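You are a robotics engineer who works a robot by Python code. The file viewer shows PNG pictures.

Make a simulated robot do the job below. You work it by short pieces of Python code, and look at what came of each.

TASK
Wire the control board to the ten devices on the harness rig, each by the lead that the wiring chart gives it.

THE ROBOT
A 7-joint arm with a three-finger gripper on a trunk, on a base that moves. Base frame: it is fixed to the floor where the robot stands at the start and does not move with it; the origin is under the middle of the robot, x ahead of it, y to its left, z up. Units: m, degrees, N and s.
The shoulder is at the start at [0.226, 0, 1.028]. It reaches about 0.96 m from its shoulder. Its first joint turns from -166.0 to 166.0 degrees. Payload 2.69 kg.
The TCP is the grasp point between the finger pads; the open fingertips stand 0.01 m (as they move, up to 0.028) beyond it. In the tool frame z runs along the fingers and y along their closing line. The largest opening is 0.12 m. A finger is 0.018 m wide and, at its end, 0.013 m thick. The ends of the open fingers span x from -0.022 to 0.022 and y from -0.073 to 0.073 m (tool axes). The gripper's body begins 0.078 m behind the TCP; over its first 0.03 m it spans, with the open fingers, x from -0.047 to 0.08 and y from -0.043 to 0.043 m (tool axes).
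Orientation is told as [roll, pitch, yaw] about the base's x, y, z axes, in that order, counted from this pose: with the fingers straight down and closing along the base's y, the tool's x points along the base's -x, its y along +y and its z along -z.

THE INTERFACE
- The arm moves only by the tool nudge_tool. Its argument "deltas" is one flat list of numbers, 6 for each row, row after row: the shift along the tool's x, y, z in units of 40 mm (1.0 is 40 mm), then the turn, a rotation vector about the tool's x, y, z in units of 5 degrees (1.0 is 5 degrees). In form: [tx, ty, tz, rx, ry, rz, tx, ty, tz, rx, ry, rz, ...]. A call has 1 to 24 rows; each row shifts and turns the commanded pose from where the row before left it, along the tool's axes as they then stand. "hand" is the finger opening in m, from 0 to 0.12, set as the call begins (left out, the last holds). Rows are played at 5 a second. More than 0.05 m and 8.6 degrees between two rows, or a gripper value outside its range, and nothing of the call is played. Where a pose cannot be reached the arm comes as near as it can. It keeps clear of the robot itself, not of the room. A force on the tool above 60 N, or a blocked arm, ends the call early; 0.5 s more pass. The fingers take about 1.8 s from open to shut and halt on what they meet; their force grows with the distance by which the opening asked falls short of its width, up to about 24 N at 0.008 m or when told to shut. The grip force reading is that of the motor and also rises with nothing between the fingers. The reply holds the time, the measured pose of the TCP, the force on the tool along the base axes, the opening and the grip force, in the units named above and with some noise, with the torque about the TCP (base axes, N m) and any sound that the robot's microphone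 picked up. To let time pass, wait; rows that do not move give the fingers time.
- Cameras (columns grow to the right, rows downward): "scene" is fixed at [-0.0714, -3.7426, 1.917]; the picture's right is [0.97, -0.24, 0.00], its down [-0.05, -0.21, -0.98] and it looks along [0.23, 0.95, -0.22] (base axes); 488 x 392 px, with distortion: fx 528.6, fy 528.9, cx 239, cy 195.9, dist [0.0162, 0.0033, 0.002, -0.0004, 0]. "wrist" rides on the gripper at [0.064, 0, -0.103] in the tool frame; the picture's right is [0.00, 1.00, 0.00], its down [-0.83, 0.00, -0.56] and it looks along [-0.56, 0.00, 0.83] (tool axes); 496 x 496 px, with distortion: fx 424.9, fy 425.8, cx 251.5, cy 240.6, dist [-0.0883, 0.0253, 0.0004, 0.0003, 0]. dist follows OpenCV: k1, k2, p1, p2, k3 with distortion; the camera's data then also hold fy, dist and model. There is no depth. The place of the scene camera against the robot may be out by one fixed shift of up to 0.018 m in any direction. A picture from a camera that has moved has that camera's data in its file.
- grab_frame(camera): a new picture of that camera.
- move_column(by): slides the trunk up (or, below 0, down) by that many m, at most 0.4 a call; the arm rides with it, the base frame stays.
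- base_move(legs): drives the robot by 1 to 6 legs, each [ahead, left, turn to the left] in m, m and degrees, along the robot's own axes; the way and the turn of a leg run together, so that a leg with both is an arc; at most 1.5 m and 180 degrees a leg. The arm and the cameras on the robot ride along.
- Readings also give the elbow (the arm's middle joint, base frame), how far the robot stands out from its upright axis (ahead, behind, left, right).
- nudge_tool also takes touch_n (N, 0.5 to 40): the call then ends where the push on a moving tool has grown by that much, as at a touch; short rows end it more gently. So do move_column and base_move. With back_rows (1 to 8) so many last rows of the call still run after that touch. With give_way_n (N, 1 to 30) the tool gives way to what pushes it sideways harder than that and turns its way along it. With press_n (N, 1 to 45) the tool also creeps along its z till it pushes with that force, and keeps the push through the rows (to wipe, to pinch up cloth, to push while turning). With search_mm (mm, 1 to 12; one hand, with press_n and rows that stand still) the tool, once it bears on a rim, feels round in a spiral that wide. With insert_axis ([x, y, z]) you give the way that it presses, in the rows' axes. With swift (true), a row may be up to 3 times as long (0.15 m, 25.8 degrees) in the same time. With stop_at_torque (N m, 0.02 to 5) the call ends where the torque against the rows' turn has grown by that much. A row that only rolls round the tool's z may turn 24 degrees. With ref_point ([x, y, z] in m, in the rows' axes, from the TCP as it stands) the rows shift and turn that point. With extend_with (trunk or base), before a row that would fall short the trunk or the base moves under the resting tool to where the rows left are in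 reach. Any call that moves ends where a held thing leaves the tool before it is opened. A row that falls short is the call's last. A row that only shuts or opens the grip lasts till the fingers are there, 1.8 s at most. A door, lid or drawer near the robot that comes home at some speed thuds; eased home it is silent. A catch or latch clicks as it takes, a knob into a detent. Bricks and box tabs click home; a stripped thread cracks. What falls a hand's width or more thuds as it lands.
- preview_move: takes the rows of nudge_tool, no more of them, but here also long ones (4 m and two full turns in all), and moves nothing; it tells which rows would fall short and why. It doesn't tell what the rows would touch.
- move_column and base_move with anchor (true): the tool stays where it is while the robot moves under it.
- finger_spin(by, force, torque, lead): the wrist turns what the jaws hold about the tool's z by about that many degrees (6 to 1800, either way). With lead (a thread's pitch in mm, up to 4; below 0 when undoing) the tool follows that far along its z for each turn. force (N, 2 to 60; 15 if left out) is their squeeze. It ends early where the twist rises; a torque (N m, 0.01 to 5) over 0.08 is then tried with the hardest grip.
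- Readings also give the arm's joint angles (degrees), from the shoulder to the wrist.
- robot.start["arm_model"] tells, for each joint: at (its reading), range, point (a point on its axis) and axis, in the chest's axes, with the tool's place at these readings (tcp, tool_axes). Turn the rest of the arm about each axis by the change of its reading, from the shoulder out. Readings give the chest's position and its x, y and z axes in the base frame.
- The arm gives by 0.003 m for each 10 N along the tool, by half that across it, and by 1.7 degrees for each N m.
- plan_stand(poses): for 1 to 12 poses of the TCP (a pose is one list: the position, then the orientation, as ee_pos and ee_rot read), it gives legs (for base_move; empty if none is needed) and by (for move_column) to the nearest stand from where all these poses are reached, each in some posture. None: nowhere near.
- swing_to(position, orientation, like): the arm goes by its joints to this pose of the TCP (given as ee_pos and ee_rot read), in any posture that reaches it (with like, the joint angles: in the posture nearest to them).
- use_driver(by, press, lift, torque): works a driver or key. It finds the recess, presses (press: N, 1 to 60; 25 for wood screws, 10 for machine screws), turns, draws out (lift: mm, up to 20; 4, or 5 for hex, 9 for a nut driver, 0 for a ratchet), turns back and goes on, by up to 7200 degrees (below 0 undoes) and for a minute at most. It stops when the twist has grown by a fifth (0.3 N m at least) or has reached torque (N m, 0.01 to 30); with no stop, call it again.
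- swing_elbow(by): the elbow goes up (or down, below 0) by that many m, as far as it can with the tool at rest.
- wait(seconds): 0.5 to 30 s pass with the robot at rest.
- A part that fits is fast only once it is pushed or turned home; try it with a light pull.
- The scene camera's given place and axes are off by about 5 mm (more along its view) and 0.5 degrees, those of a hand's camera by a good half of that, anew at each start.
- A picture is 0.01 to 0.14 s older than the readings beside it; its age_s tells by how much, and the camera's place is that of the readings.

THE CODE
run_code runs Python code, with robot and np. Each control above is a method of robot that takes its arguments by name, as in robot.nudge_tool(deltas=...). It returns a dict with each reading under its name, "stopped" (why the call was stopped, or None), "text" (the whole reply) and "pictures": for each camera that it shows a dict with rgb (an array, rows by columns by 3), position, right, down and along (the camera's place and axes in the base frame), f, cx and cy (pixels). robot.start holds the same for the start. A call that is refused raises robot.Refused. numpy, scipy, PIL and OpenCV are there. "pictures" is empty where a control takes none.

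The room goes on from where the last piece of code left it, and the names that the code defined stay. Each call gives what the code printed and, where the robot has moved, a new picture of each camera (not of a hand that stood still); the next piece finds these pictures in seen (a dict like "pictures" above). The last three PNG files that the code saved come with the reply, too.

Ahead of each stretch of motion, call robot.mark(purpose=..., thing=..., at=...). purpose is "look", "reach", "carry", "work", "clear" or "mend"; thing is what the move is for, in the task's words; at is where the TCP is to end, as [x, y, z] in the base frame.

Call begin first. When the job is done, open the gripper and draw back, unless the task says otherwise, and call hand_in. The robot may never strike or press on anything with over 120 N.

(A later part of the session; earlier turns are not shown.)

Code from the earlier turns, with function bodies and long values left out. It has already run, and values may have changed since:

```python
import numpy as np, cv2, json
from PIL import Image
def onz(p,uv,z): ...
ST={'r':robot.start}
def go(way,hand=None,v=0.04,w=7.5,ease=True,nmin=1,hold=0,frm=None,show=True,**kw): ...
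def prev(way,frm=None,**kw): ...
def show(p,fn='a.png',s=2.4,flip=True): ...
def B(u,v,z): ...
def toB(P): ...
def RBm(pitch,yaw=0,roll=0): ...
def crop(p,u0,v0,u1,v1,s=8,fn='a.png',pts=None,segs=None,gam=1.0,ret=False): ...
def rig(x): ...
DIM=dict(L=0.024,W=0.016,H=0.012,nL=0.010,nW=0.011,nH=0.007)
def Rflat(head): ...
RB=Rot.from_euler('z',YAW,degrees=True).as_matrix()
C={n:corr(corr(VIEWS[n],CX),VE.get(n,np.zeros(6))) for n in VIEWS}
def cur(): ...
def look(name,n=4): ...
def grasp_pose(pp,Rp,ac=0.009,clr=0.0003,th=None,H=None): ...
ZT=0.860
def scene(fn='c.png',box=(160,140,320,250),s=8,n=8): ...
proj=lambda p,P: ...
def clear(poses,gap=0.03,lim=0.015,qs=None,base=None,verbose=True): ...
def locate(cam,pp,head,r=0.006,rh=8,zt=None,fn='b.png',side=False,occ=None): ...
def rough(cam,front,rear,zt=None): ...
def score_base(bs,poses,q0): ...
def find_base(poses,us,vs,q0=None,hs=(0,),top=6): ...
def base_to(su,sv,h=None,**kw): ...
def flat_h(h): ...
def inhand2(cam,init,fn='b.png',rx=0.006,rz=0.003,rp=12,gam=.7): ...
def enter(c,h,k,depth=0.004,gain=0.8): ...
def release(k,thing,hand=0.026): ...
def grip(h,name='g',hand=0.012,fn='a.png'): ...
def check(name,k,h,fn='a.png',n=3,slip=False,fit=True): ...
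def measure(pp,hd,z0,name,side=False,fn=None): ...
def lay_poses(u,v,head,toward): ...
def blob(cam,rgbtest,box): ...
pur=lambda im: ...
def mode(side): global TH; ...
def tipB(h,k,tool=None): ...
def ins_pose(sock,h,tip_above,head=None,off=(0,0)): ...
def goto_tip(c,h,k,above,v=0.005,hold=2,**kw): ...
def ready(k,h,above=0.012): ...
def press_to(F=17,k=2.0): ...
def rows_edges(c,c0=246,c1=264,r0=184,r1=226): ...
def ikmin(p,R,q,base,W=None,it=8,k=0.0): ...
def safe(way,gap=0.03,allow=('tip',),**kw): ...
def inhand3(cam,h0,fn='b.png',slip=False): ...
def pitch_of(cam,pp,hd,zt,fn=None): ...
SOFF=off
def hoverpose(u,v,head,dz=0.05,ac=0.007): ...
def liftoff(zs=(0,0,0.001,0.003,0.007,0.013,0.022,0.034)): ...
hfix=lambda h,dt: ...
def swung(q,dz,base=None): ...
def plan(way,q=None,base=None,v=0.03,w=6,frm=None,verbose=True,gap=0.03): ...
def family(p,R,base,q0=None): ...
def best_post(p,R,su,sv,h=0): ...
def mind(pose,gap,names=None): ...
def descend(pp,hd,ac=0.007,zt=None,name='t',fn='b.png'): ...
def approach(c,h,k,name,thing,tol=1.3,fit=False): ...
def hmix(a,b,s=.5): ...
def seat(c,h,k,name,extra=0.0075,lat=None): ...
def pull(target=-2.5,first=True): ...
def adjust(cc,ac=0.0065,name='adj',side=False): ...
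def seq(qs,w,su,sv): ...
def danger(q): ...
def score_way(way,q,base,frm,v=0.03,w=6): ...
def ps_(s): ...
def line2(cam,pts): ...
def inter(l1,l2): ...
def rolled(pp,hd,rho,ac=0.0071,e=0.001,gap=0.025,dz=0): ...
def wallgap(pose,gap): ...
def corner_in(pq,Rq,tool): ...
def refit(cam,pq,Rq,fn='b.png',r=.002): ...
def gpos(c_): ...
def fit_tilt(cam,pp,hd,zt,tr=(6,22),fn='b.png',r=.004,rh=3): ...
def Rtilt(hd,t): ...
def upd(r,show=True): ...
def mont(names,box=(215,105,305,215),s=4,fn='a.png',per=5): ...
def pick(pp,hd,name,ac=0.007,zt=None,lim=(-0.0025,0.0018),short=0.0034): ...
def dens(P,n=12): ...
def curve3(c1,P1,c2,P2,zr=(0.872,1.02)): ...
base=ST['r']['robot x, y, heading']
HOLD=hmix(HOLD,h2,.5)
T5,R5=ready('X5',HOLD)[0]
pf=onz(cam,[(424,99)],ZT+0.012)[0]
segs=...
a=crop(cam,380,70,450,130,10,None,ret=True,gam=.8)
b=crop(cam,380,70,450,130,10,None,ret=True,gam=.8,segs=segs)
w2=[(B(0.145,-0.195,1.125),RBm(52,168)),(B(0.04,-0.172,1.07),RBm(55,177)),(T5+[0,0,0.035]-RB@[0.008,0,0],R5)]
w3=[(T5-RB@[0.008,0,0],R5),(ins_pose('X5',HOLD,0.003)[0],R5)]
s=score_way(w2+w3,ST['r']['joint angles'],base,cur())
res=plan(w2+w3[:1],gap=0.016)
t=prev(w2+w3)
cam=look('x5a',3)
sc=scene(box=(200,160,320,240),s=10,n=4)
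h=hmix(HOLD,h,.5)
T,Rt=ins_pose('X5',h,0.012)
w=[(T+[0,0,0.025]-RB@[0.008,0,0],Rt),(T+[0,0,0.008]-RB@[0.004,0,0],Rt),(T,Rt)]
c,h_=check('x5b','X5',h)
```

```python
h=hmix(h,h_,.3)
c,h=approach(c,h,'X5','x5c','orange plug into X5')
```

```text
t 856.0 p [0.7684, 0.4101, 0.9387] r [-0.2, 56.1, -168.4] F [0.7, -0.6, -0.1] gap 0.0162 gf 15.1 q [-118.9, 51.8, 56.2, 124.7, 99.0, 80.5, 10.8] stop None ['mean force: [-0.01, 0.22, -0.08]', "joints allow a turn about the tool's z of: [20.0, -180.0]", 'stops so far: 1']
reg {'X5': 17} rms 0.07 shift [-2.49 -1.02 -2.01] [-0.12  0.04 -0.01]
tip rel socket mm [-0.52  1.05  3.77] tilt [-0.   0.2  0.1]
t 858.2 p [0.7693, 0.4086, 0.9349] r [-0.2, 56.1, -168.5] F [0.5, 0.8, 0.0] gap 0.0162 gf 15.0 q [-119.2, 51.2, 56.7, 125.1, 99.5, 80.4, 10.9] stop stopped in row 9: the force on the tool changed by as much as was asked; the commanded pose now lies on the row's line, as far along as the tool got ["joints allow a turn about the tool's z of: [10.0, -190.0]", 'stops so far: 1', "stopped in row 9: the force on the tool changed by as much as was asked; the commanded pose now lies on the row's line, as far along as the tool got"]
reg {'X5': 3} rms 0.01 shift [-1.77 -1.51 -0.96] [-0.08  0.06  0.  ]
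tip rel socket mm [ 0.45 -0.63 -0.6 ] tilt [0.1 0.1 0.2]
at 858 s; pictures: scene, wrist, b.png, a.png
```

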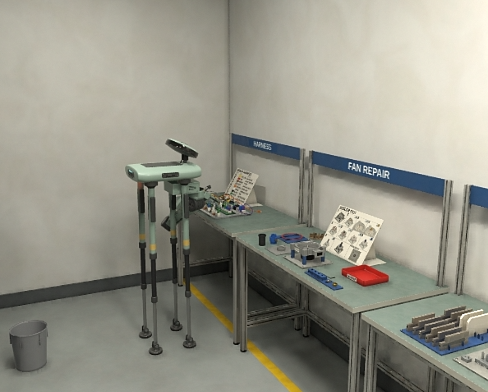

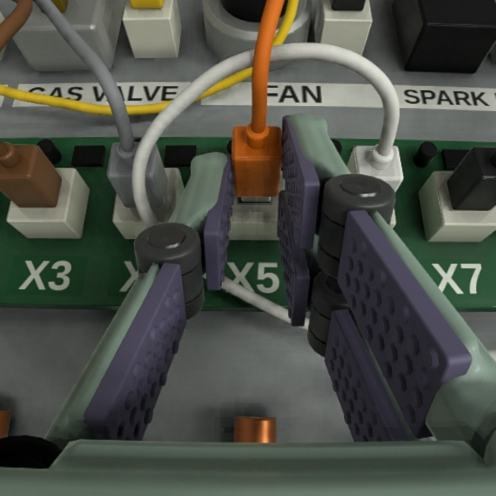

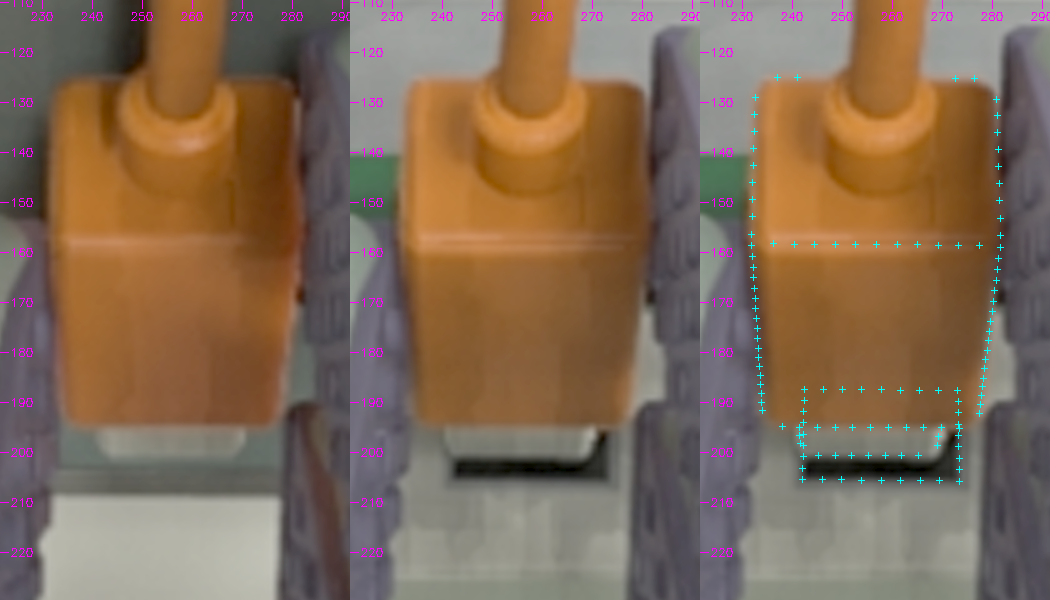

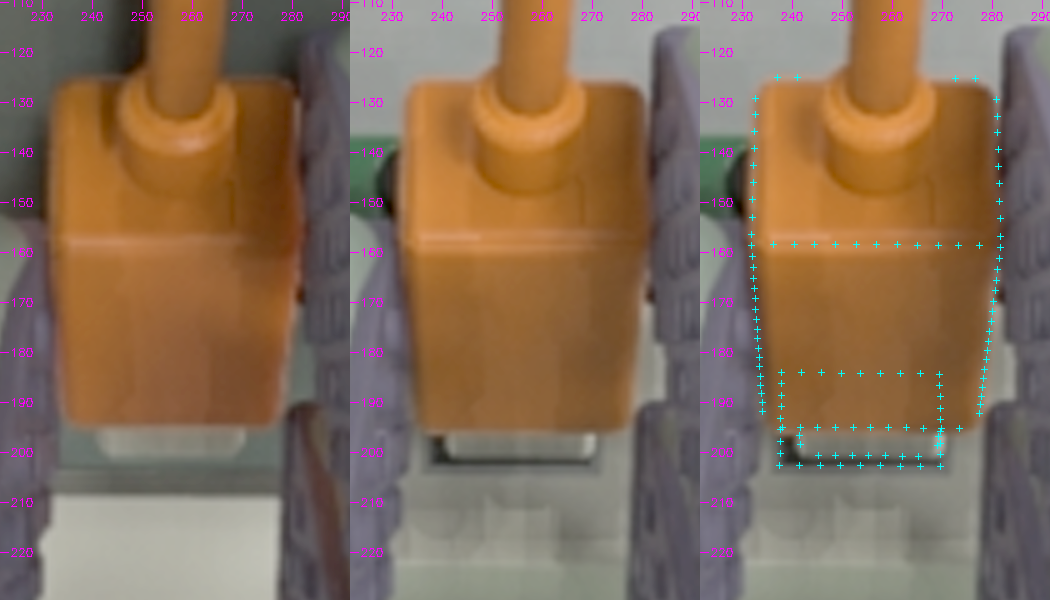

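```python
import dis,io,contextlib
s=io.StringIO()
with contextlib.redirect_stdout(s): dis.dis(seat)
L_=[l.split(None) for l in s.getvalue().splitlines() if l.strip()]
out=[]
for l in s.getvalue().splitlines():
    import re
    m=re.search(r'([A-Z_]{4,})\s*(\d*)\s*(\(.*\))?',l)
    if m and m.group(1) not in('PRECALL','PUSH_NULL','RESUME'): out.append((m.group(3) or m.group(1)).replace('NULL + ','')[:40] if m.group(1).startswith(('LOAD','BINARY_OP','COMPARE')) else (m.group(1)[:7]+(m.group(3) or '')))
print(' '.join(out)[:6000])
```

```text
(tipB + NULL) (h, k) (c) ('tool') BINARY_ CALL UNPACK_ STORE_F(t, a) (min + NULL) (0.019) (max + NULL) (0.008) (t) (2) BINARY_ (0.001) (*) (0.0095) (+) (extra) (+) CALL CALL STORE_F(d) (lat) POP_JUM(to L1) (-0.75) (np) (clip + NULL|self) (t) (None) (2) BINARY_ (-1.5) (1.5) CALL (*) (0.001) (*) JUMP_FO(to L2) (lat) STORE_F(l) (push + NULL) (c, d) (0.001) (l) (23) (round + NULL) (DIM) ('W') BINARY_ (0.0088) (-) (4) CALL (('step', 'lat', 'touch_n', 'hand')) CALL_KW STORE_F(r) ('snap') (r) ('text') BINARY_ CONTAIN STORE_F(snapped) (c) ('tool0') BINARY_ (0) BINARY_ (2) BINARY_ (r) ('ee_pos') BINARY_ (2) BINARY_ (-) STORE_F(sank) (print + NULL) ('sank %.1f mm') (sank) (1000.0) (*) (%) CALL POP_TOP (snapped) TO_BOOL POP_JUM(to L4) (sank) (0.0055) (bool(>)) POP_JUM(to L4) (press_to + NULL) (25) CALL STORE_F(r, r) (None) IS_OP COPY TO_BOOL POP_JUM(to L3) POP_TOP ('snap') (r) ('text') BINARY_ CONTAIN STORE_F(snapped) JUMP_FO(to L5) (snapped) TO_BOOL POP_JUM(to L5) (press_to + NULL) (14) CALL POP_TOP (look + NULL) (name) (2) CALL STORE_F(a, snapped) TO_BOOL POP_JUM(to L6) (pull + NULL) CALL JUMP_FO(to L7) (False) STORE_F(ok) (look + NULL) (name) ('p') (+) (2) CALL STORE_F(b) (Image) (fromarray + NULL|self) (np) (hstack + NULL|self) (c, a) (b)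 BUILD_T GET_ITE (x) SWAP BUILD_L SWAP GET_ITE FOR_ITE(to L10) STORE_F(x) (crop + NULL) (x) (215) (110) (300) (250) (5) (None) (True) (0.65) (('ret', 'gam')) CALL_KW LIST_AP JUMP_BA(to L9) END_FOR POP_TOP SWAP STORE_F(x) CALL CALL (save + NULL|self) ('a.png') CALL POP_TOP (print + NULL) ('snapped') (snapped) ('holds') (ok) CALL POP_TOP (b, ok) BUILD_T RETURN_ SWAP POP_TOP SWAP STORE_F(x) RERAISE
at 858 s; pictures: none, as the robot has not moved
```

```python
c,ok=seat(c,h,'X5','x5s',lat=np.array([-0.0002,0.0006]))
```

```text
t 861.6 p [0.7679, 0.4101, 0.9254] r [-0.3, 56.9, -169.2] F [-3.2, -2.8, 14.1] gap 0.0162 gf 14.5 q [-119.0, 48.0, 56.0, 124.8, 100.5, 81.2, 13.6] stop None ["joints allow a turn about the tool's z of: [20.0, -190.0]", 'heard: snap', 'stops so far: 1']
sank 9.5 mm
 up 6.8 mm -> 0.4 N []
 up 1.8 mm -> -3.6 N []
pull: rose 1.9 mm holds True
snapped True holds True
at 863 s; pictures: scene, wrist, a.png
```

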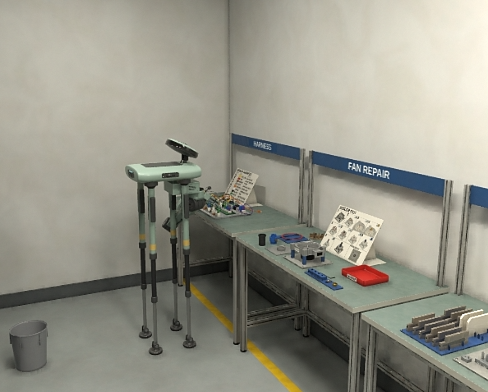

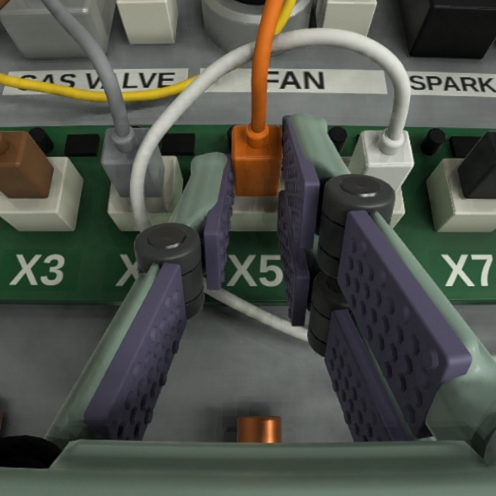

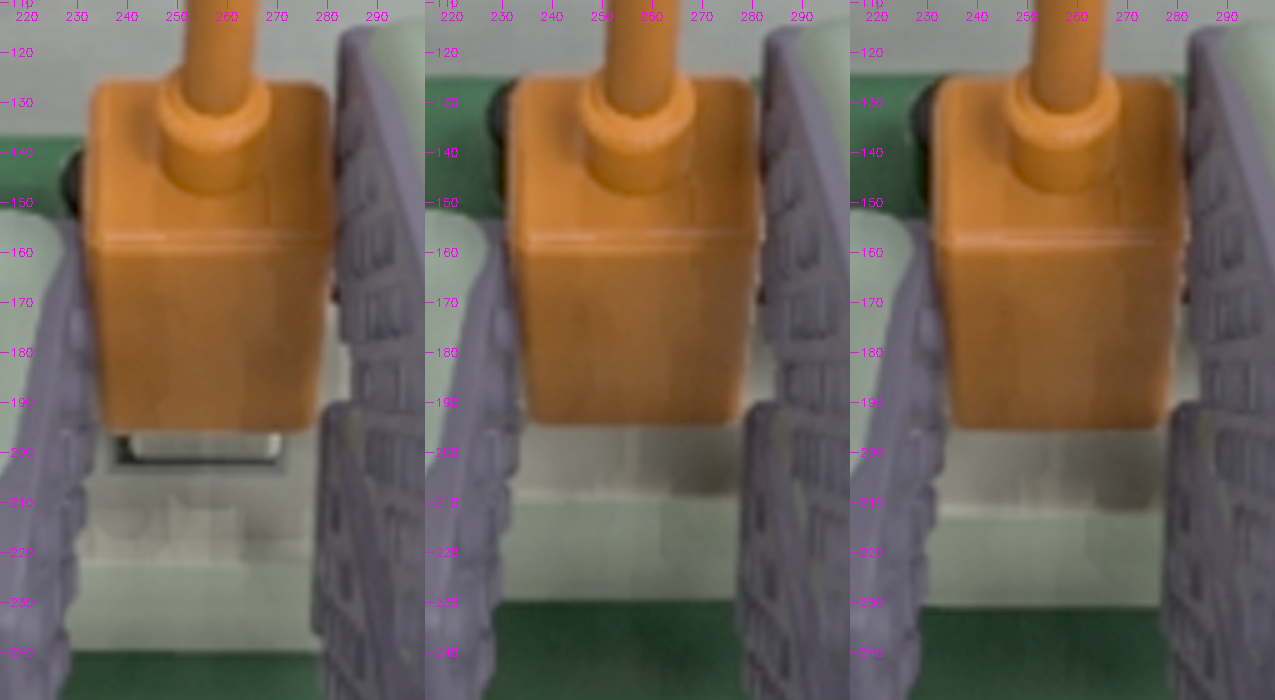

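```python
cx5=C['x5a2']
try: print('rear',toB(onz(cx5,[(476,7)],ZT+0.0075)[0]),'cable',toB(onz(cx5,[(460,16)],ZT+0.008)[0]))
except Exception as e: print(e)
sc=scene(box=(225,185,285,225),s=20,n=8)
print(toB(onz(sc,[(257,210.6)],0.867))[0][:2]+SOFF)
crop(cx5,380,0,496,70,10,'a.png',gam=.8)
```

```text
rear [ 0.249  -0.3693  0.8675] cable [ 0.2354 -0.351   0.868 ]
[ 0.2504 -0.3791]
at 863 s; pictures: c.png, a.png
```

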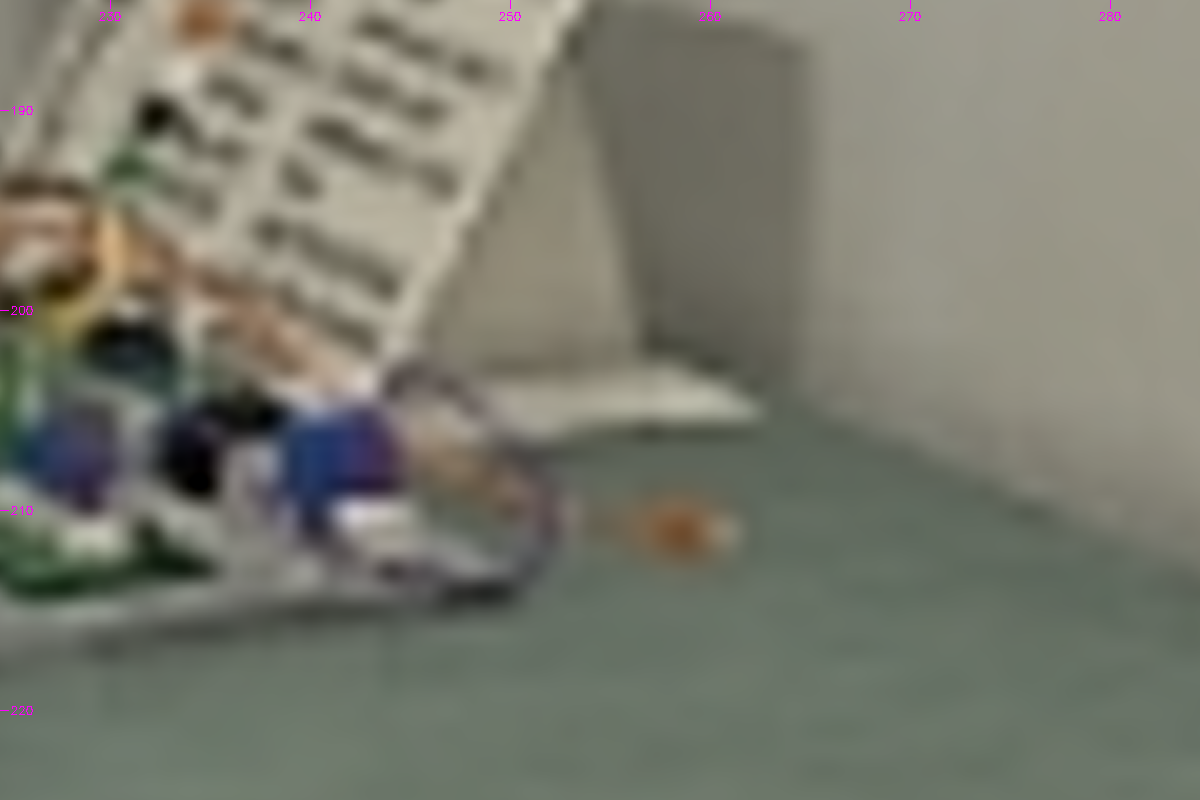

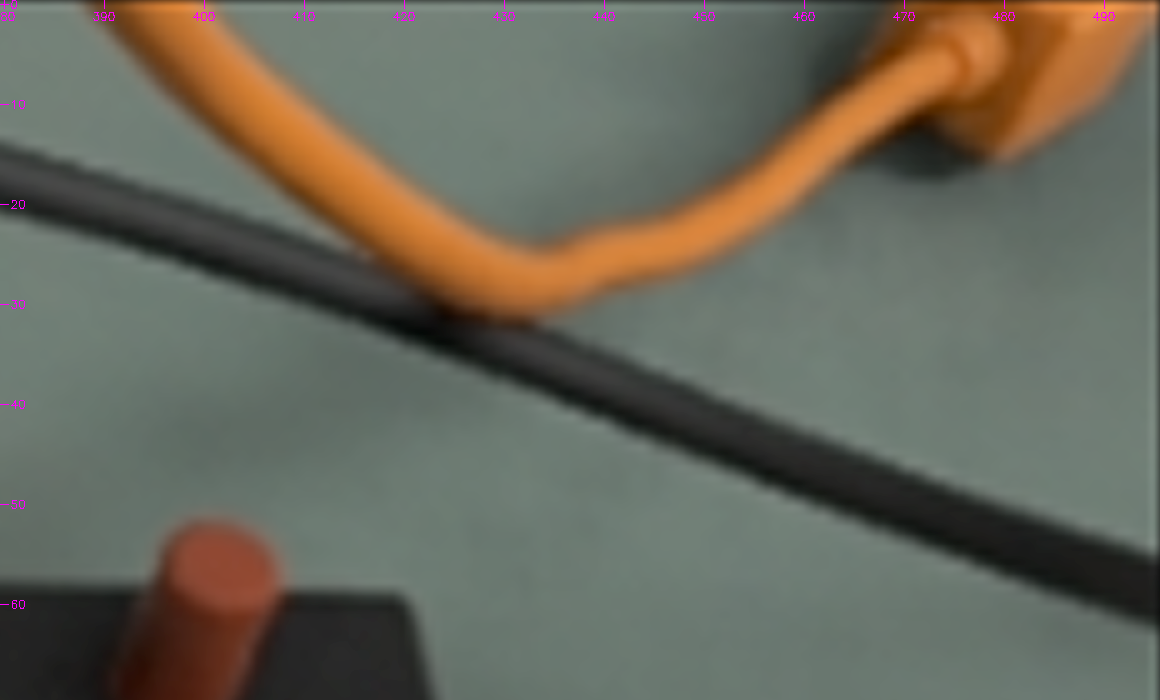

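```python
TH=33
p,R=cur();back=(p-R[:,2]*0.03+[0,0,0.04],R)
hv=hoverpose(0.268,-0.395,-55+360,0.05)
print(toB(hv[0]))
q=ST['r']['joint angles']
for mid in ([(B(-0.03,-0.19,1.05),RBm(50,186)),(B(0.10,-0.27,1.07),RBm(22,225)),(B(0.21,-0.345,1.02),RBm(-12,282))],
            [(B(-0.02,-0.185,1.05),RBm(50,186)),(B(0.13,-0.26,1.07),RBm(20,225)),(B(0.22,-0.34,1.02),RBm(-15,285))],):
    w=[back]+mid+[hv]
    ps_(score_way(w,q,base,cur()));plan(w,gap=0.026);print(prev(w))
```

```text
[ 0.2538 -0.3748  0.9455]
  danger -11.3 margin 2.5 err 0.000 rows 30 [ -61.   83.   62.   76.   82.   90. -140.] worst [-77. 102.]
plan: err 0.000 margin 3 elbow z 0.82 elbow by body z 1.12 [ -61.   83.   62.   76.   82.   90. -140.] rows 30 near {('plug X4', 'tip'): (6.2, 0)}
every row is in reach
  danger -12.1 margin 2.1 err 0.000 rows 30 [ -60.   82.   61.   76.   84.   91. -140.] worst [-73. 102.]
plan: err 0.000 margin 2 elbow z 0.82 elbow by body z 1.12 [ -61.   82.   61.   76.   84.   91. -140.] rows 30 near {('plug X4', 'tip'): (6.2, 0)}
every row is in reach
at 863 s; pictures: scene, wrist
```

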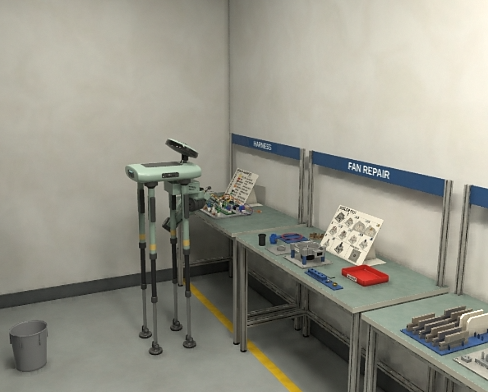

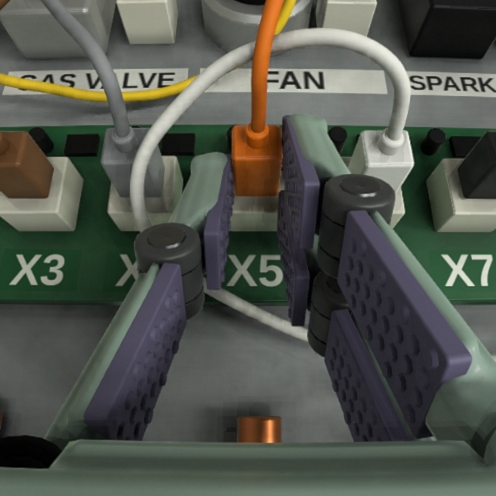

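```python
release('X5','orange lead',hand=0.023)
mid=[(B(-0.03,-0.19,1.05),RBm(50,186)),(B(0.10,-0.27,1.07),RBm(22,225)),(B(0.21,-0.345,1.02),RBm(-12,282))]
r=go([back,mid[0]],v=0.025,w=6,hold=1)
look('x5_done',2)
robot.mark(purpose='reach',thing='orange lead, free plug',at=list(hv[0]))
r=go([mid[1]],v=0.03,w=7,hold=1)
cam=look('or2_way',3);show(cam,'a.png',flip=False);show(C['x5_done'],'b.png',flip=False)
```

```text
t 864.2 p [0.7688, 0.4091, 0.9273] r [0.0, 55.4, -168.7] F [-0.5, -0.2, -0.5] gap 0.0231 gf 0.1 q [-118.2, 49.6, 55.8, 124.5, 100.3, 82.2, 12.2] stop None ['mean force: [-0.53, -0.12, -0.32]', "joints allow a turn about the tool's z of: [30.0, -190.0]", 'stops so far: 1']
t 866.3 p [0.7721, 0.3849, 1.0502] r [0.0, 50.5, -162.0] F [-0.2, -0.4, -0.6] gap 0.0231 gf 0.2 q [-111.2, 70.3, 45.2, 124.9, 93.4, 88.0, -10.6] stop None ["joints allow a turn about the tool's z of: [180.0, -160.0]", 'stops so far: 1']
t 868.3 p [0.9121, 0.3351, 1.0665] r [-0.2, 21.9, -123.6] F [0.7, 0.7, 0.8] gap 0.0231 gf 0.1 q [-82.6, 106.9, 64.4, 101.8, 88.2, 102.4, -66.1] stop None ["joints allow a turn about the tool's z of: [230.0, -100.0]", 'stops so far: 1']
at 868 s; pictures: scene, wrist, a.png, b.png
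```

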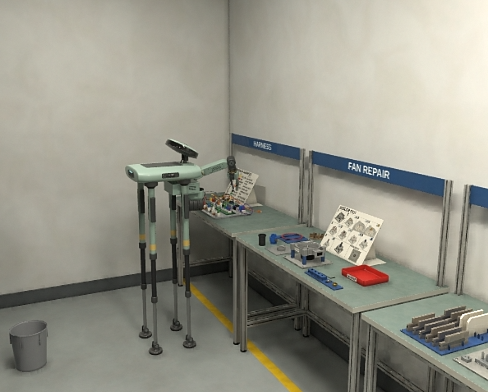

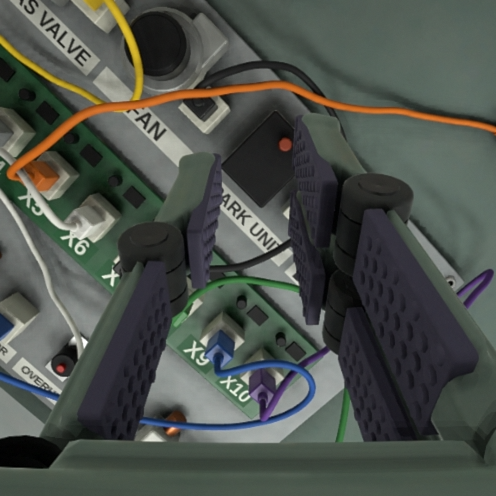

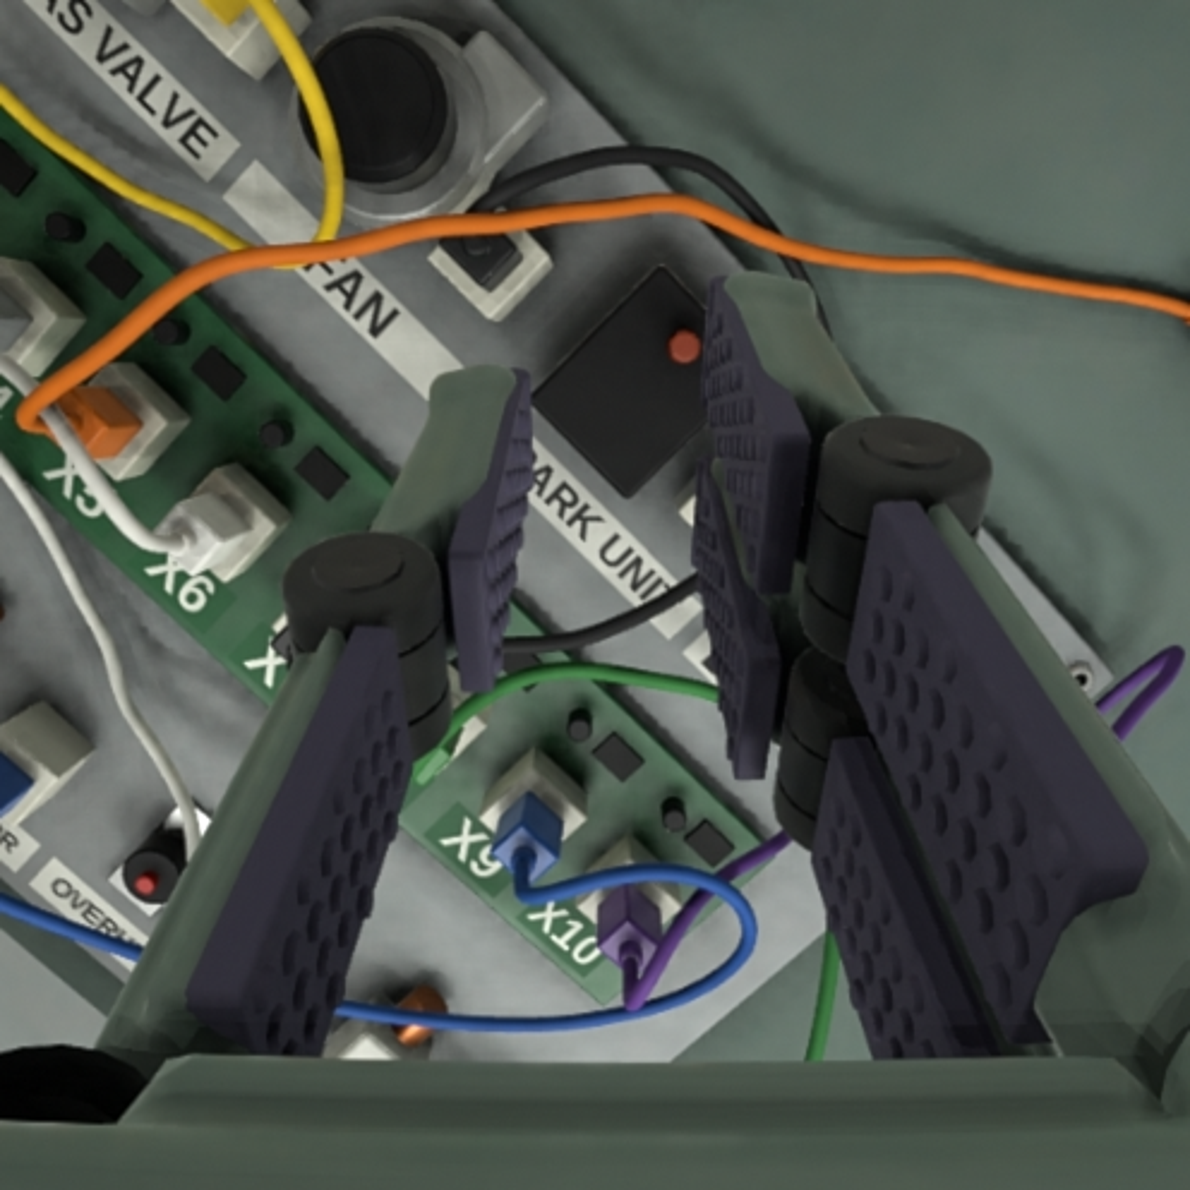

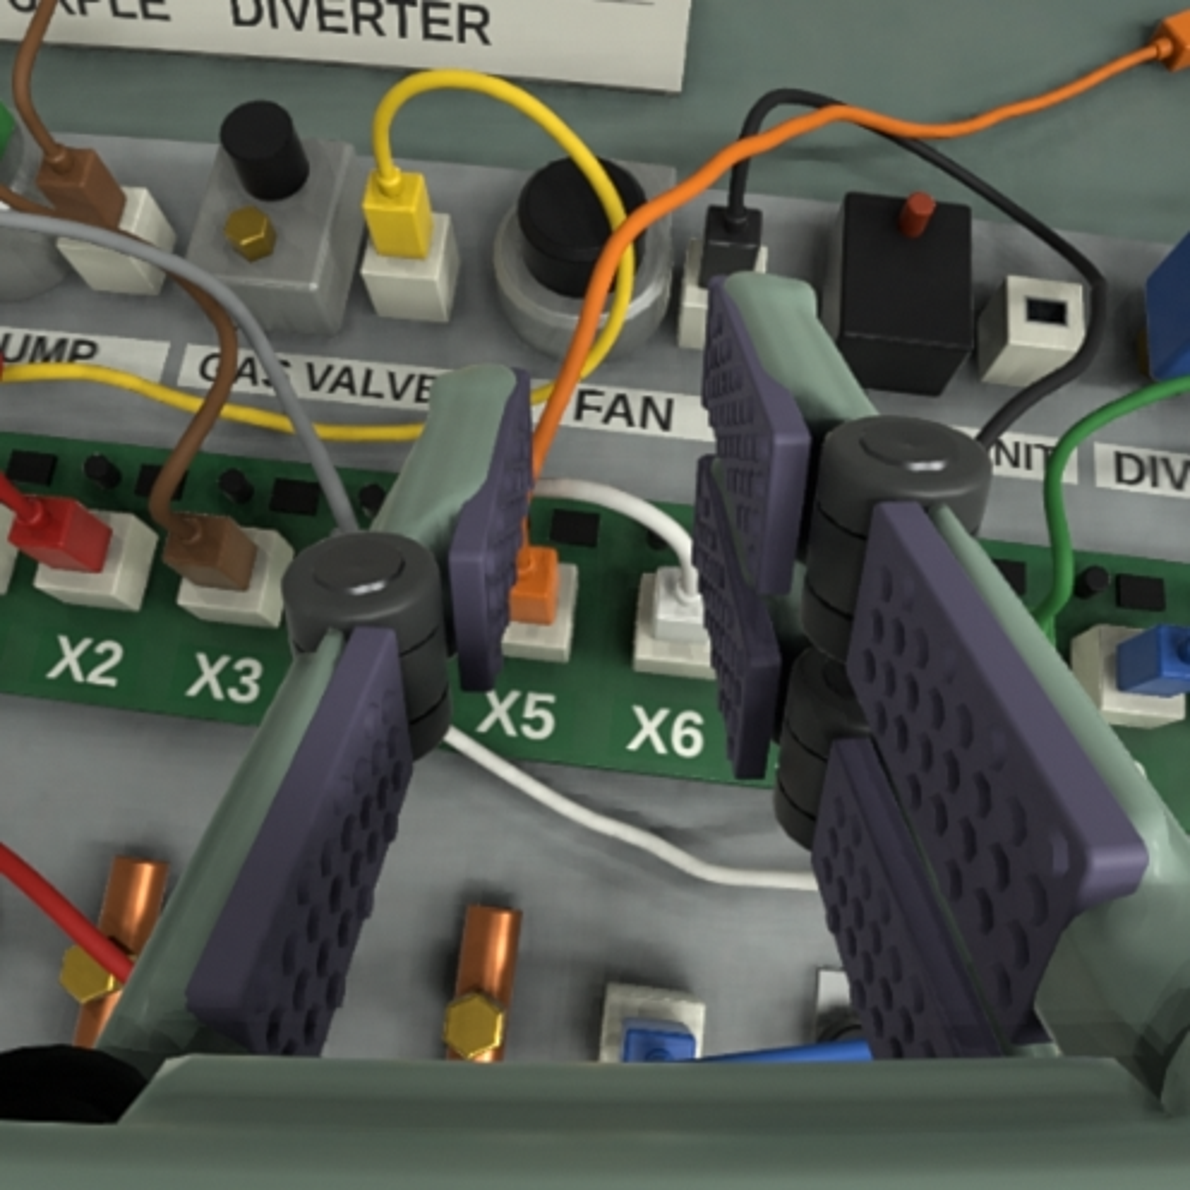

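```python
a=toB(onz(C['x5_done'],[(486,19)],ZT+0.0075)[0]);b=toB(onz(C['x5_done'],[(470,26)],ZT+0.009)[0])
a2=toB(onz(cam,[(495.5,130)],ZT+0.0075)[0]);b2=toB(onz(cam,[(470,124)],ZT+0.009)[0])
print(a,b,np.degrees(np.arctan2(*(a-b)[[1,0]])),a2,b2,np.degrees(np.arctan2(*(a2-b2)[[1,0]])))
crop(C['x5_done'],430,0,496,50,14,'a.png',gam=.8)
print(toB(cur()[0]))
w=[mid[2],hv];ps_(score_way(w,ST['r']['joint angles'],base,cur()));plan(w,gap=0.028);print(prev(w))
```

```text
[ 0.2554 -0.3756  0.8675] [ 0.2428 -0.359   0.869 ] -52.93453883913389 [ 0.2534 -0.3717  0.8675] [ 0.2412 -0.3542  0.869 ] -55.08205086786662
[ 0.0994 -0.2704  1.0663]
  danger -5.6 margin 8.2 err 0.000 rows 18 [ -64.   89.   71.   76.   73.   83. -139.] worst [-79. 107.]
plan: err 0.000 margin 8 elbow z 1.03 elbow by body z 1.15 [ -64.   89.   71.   76.   73.   83. -139.] rows 18 near {}
every row is in reach
at 868 s; pictures: scene, wrist, a.png
```

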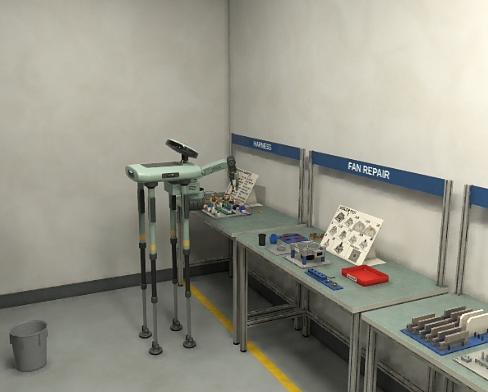

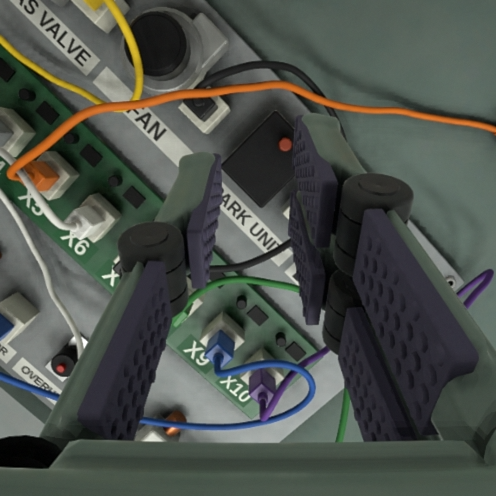

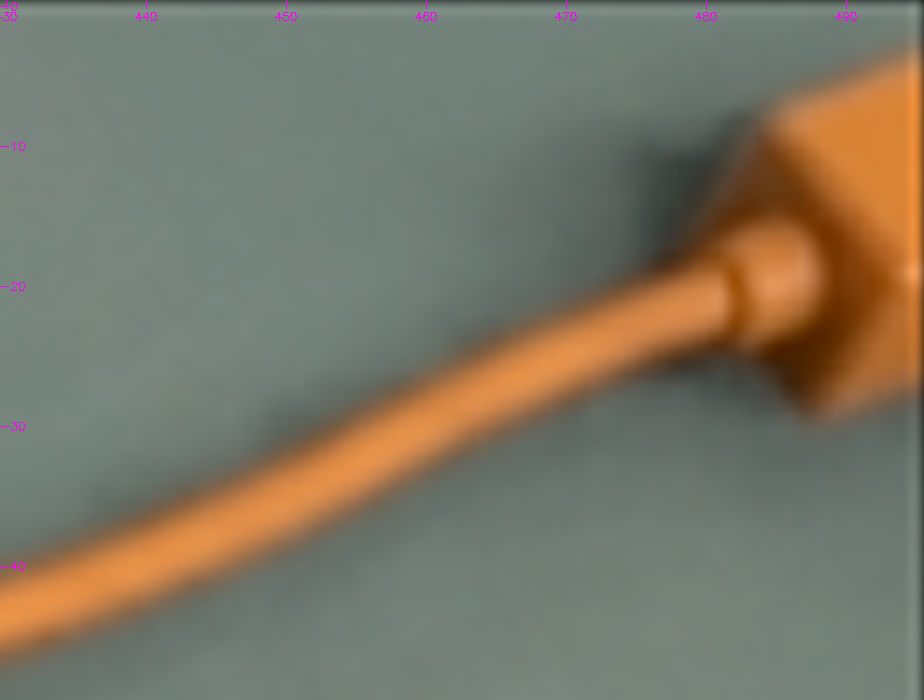

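```python
hv=hoverpose(0.269,-0.395,305,0.04)
w=[mid[2],hv];s=score_way(w,ST['r']['joint angles'],base,cur());res=plan(w,gap=0.03);assert s[0]<0 and not res
robot.mark(purpose='reach',thing='orange lead, free plug',at=list(hv[0]))
r=go(w,hand=0.03,v=0.03,w=7,hold=1)
cam=look('or2a',3);show(cam,flip=False)
```

```text
plan: err 0.000 margin 8 elbow z 1.03 elbow by body z 1.15 [ -64.   88.   72.   77.   74.   83. -139.] rows 18 near {}
t 871.9 p [1.0843, 0.2643, 0.9395] r [0.0, -32.9, -43.8] F [-0.7, 0.2, 0.4] gap 0.0303 gf 0.1 q [-65.4, 91.9, 75.8, 77.5, 69.1, 79.7, -137.7] stop None ["joints allow a turn about the tool's z of: [310.0, -60.0]", 'stops so far: 1']
at 872 s; pictures: scene, wrist, a.png
```

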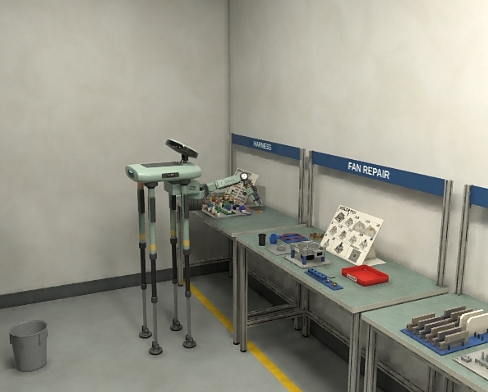

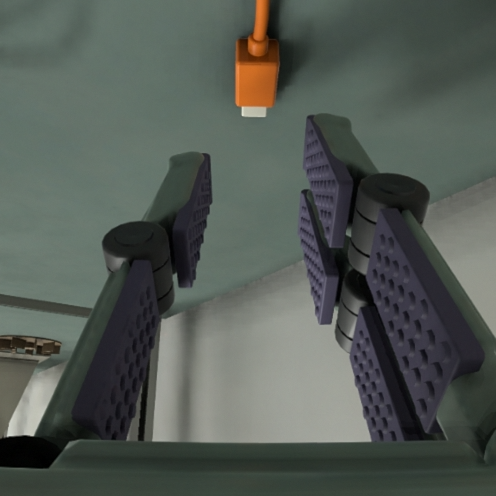

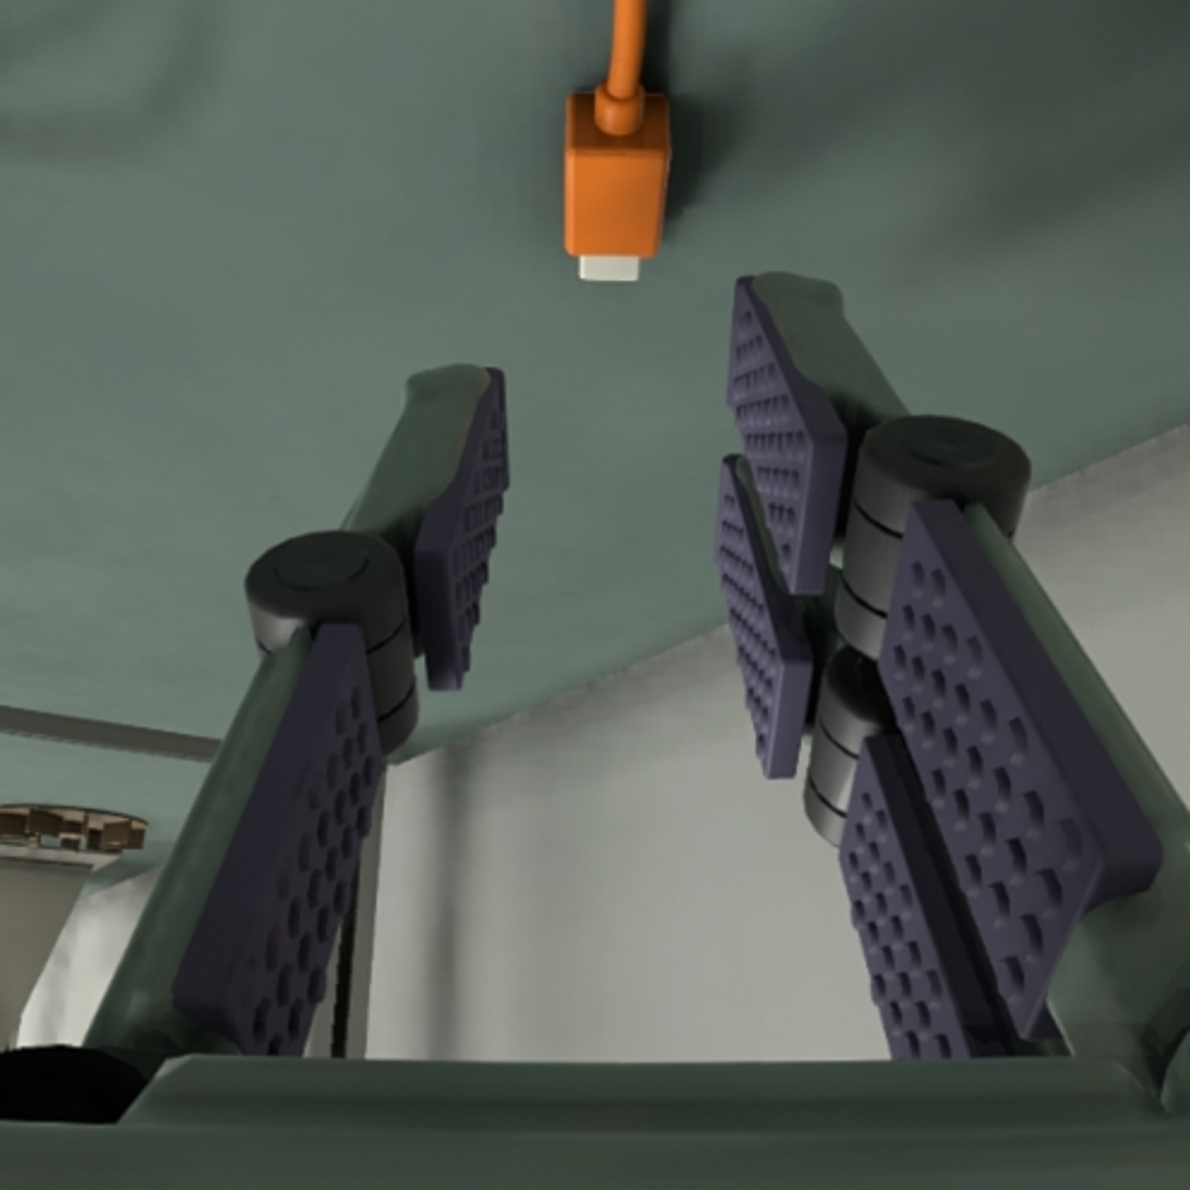

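```python
pp,hd=rough(cam,(255.5,106),(257.5,63))
pp,hd=locate(cam,pp,hd,0.006,6)
a_,b_,tu=pitch_of(cam,pp,hd,ZT,fn='a.png')
G,Rt=grasp_pose(np.array([pp[0],pp[1],ZT+DIM['H']/2]),Rflat(hd),ac=0.0069,clr=0)
print(toB(G),mind((G,Rt),0.03),prev([(G,Rt)]))
# black cable in 3D, from two pictures of the way here
P1=np.array([(748,130),(790,96),(860,118),(930,155),(1000,205),(1060,245),(1098,285),(1085,355),(1035,393),(990,430)])/2.4
P2=np.array([(500,192),(560,168),(640,153),(700,166),(750,205),(790,255),(830,335),(830,420),(790,500),(695,583),(620,622),(560,642),(510,645)])/2.4
print(curve3(C['x5_done'],P1,C['or2_way'],P2).round(3))
```

```text
search score 0.630 [-1.8168 -0.4224  0.    ] (0, 0, np.float64(-1.5))
fit n 111 rms 0.28 d [ 0.17 -0.14 -0.02] [-0.  -0.   0.9] sd [0.13 0.04 0.1 ] [0.1 0.1 0.2] {}
plug at [ 0.2669 -0.3968  0.8665] heading -56.6
search score 0.627 [-0.1   0.32  0.  ] (0, np.float64(0.0), 0)
fit n 111 rms 0.30 d [ 0.09 -0.3  -0.01] [-0. -0.  0.] sd [0.15 0.04 0.13] [0.2 0.4 0.2] {}
tail up -0.0
[ 0.2533 -0.3761  0.8955] {} every row is in reach
[[ 0.122 -0.212  0.946  0.776]
 [ 0.149 -0.224  0.931  0.199]
 [ 0.168 -0.25   0.905  0.994]
 [ 0.168 -0.277  0.892  0.644]
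 [ 0.159 -0.303  0.883  1.257]
 [ 0.134 -0.316  0.898  0.806]
 [ 0.098 -0.311  0.931  0.334]
 [ 0.076 -0.307  0.93   0.157]
 [ 0.051 -0.284  0.951  4.106]
 [ 0.049 -0.28   0.934 15.466]]
at 872 s; pictures: scene, wrist, b.png, a.png
```

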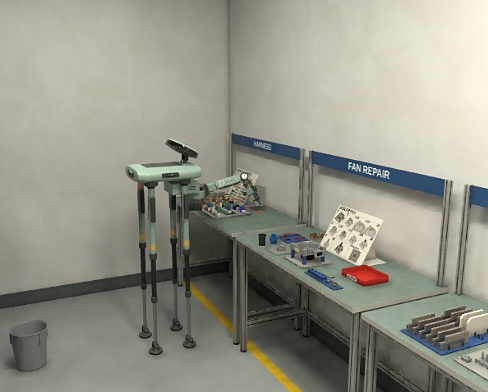

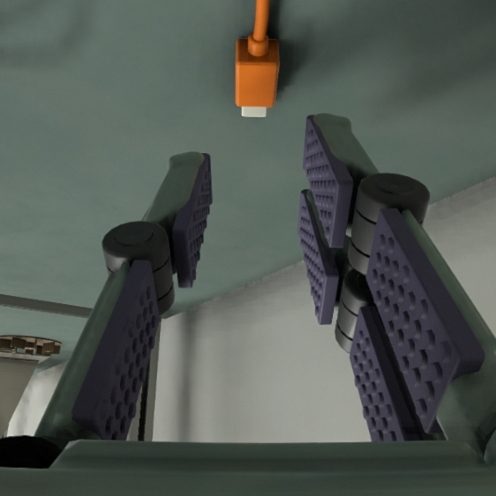

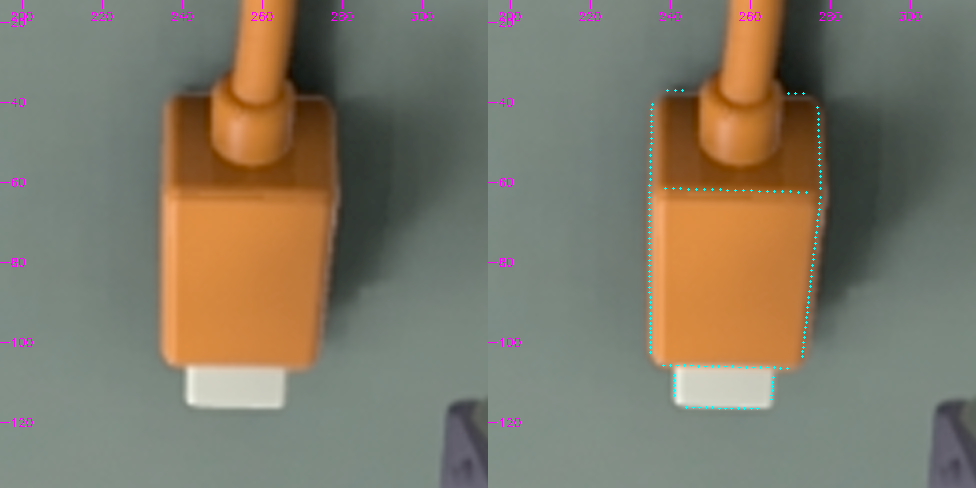

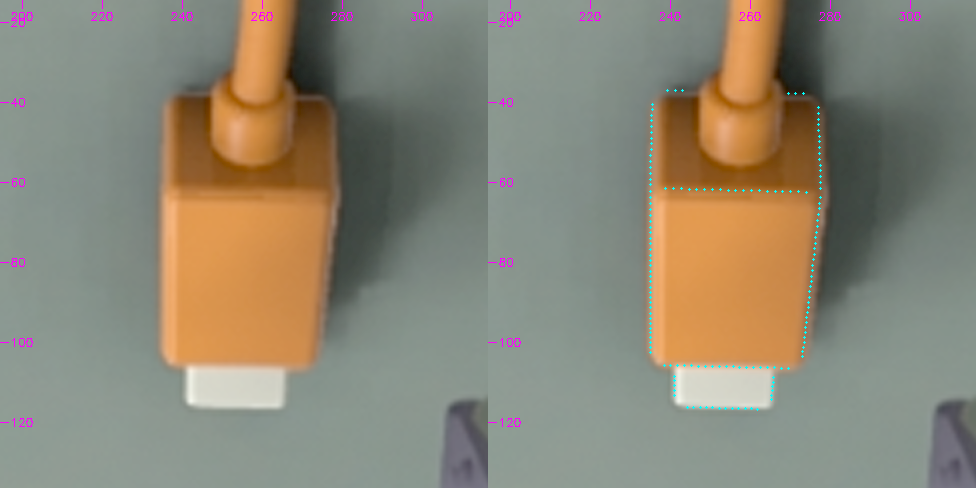

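```python
robot.mark(purpose='reach',thing='orange lead, free plug',at=list(G))
HOLD=pick(pp,hd,'or2p',ac=0.0069,lim=(-0.0013,0.0008),short=0.0052)
```

```text
t 875.1 p [1.09, 0.2611, 0.8951] r [0.2, -32.9, -45.3] F [1.3, -0.5, 0.6] gap 0.0303 gf 0.1 q [-65.1, 88.6, 78.5, 78.0, 71.0, 77.1, -135.3] stop stopped in row 14: the force on the tool changed by as much as was asked; the commanded pose now lies on the row's line, as far along as the tool got ["joints allow a turn about the tool's z of: [310.0, -40.0]", 'stops so far: 1', "stopped in row 14: the force on the tool changed by as much as was asked; the commanded pose now lies on the row's line, as far along as the tool got"]
corner [ 0.267  -0.3654  0.8599]
search score 0.552 [-1.   2.3  0. ] (0, 0, np.float64(-1.0))
fit n 107 rms 0.33 d [ 0.06 -0.23  0.01] [-0.   0.  -0.7] sd [0.19 0.05 0.09] [0.1 0.1 0.3] {}
plug at [ 0.2678 -0.3951  0.8661] heading -58.3
finger corner a,lat,h [9.7 0.2 7.3]
t 876.1 p [1.088, 0.264, 0.8961] r [0.2, -32.9, -45.3] F [0.2, -0.8, 1.7] gap 0.0303 gf 0.0 q [-65.5, 88.6, 78.4, 78.1, 70.9, 77.2, -135.1] stop None ["joints allow a turn about the tool's z of: [310.0, -40.0]", 'stops so far: 1']
search score 0.564 [-0.4  1.4  0. ] (0, 0, np.float64(-1.0))
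fit n 107 rms 0.31 d [ 0.21 -0.07  0.02] [-0.   0.  -0.9] sd [0.19 0.04 0.09] [0.1 0.1 0.3] {}
plug at [ 0.2676 -0.3961  0.8668] heading -58.5
finger corner a,lat,h [6.  0.2 7.4]
t 877.2 p [1.088, 0.2639, 0.8962] r [0.1, -32.9, -45.0] F [-0.7, 0.1, -0.3] gap 0.016 gf 14.9 q [-65.5, 88.6, 78.4, 78.1, 70.9, 77.2, -135.1] stop None ['mean force: [-0.11, -0.09, -0.05]', "joints allow a turn about the tool's z of: [310.0, -40.0]", 'stops so far: 1']
search score 0.535 [0.  0.  0.6] (0, np.float64(2.5), 0)
in hand [-5.59 -0.1  38.51] tip [-13.72  -0.1   43.99] turn [-0.1  1.   0.1] finger corner a,h [6.  7.1] W 15.53
at 877 s; pictures: scene, wrist, b.png, a.png
```

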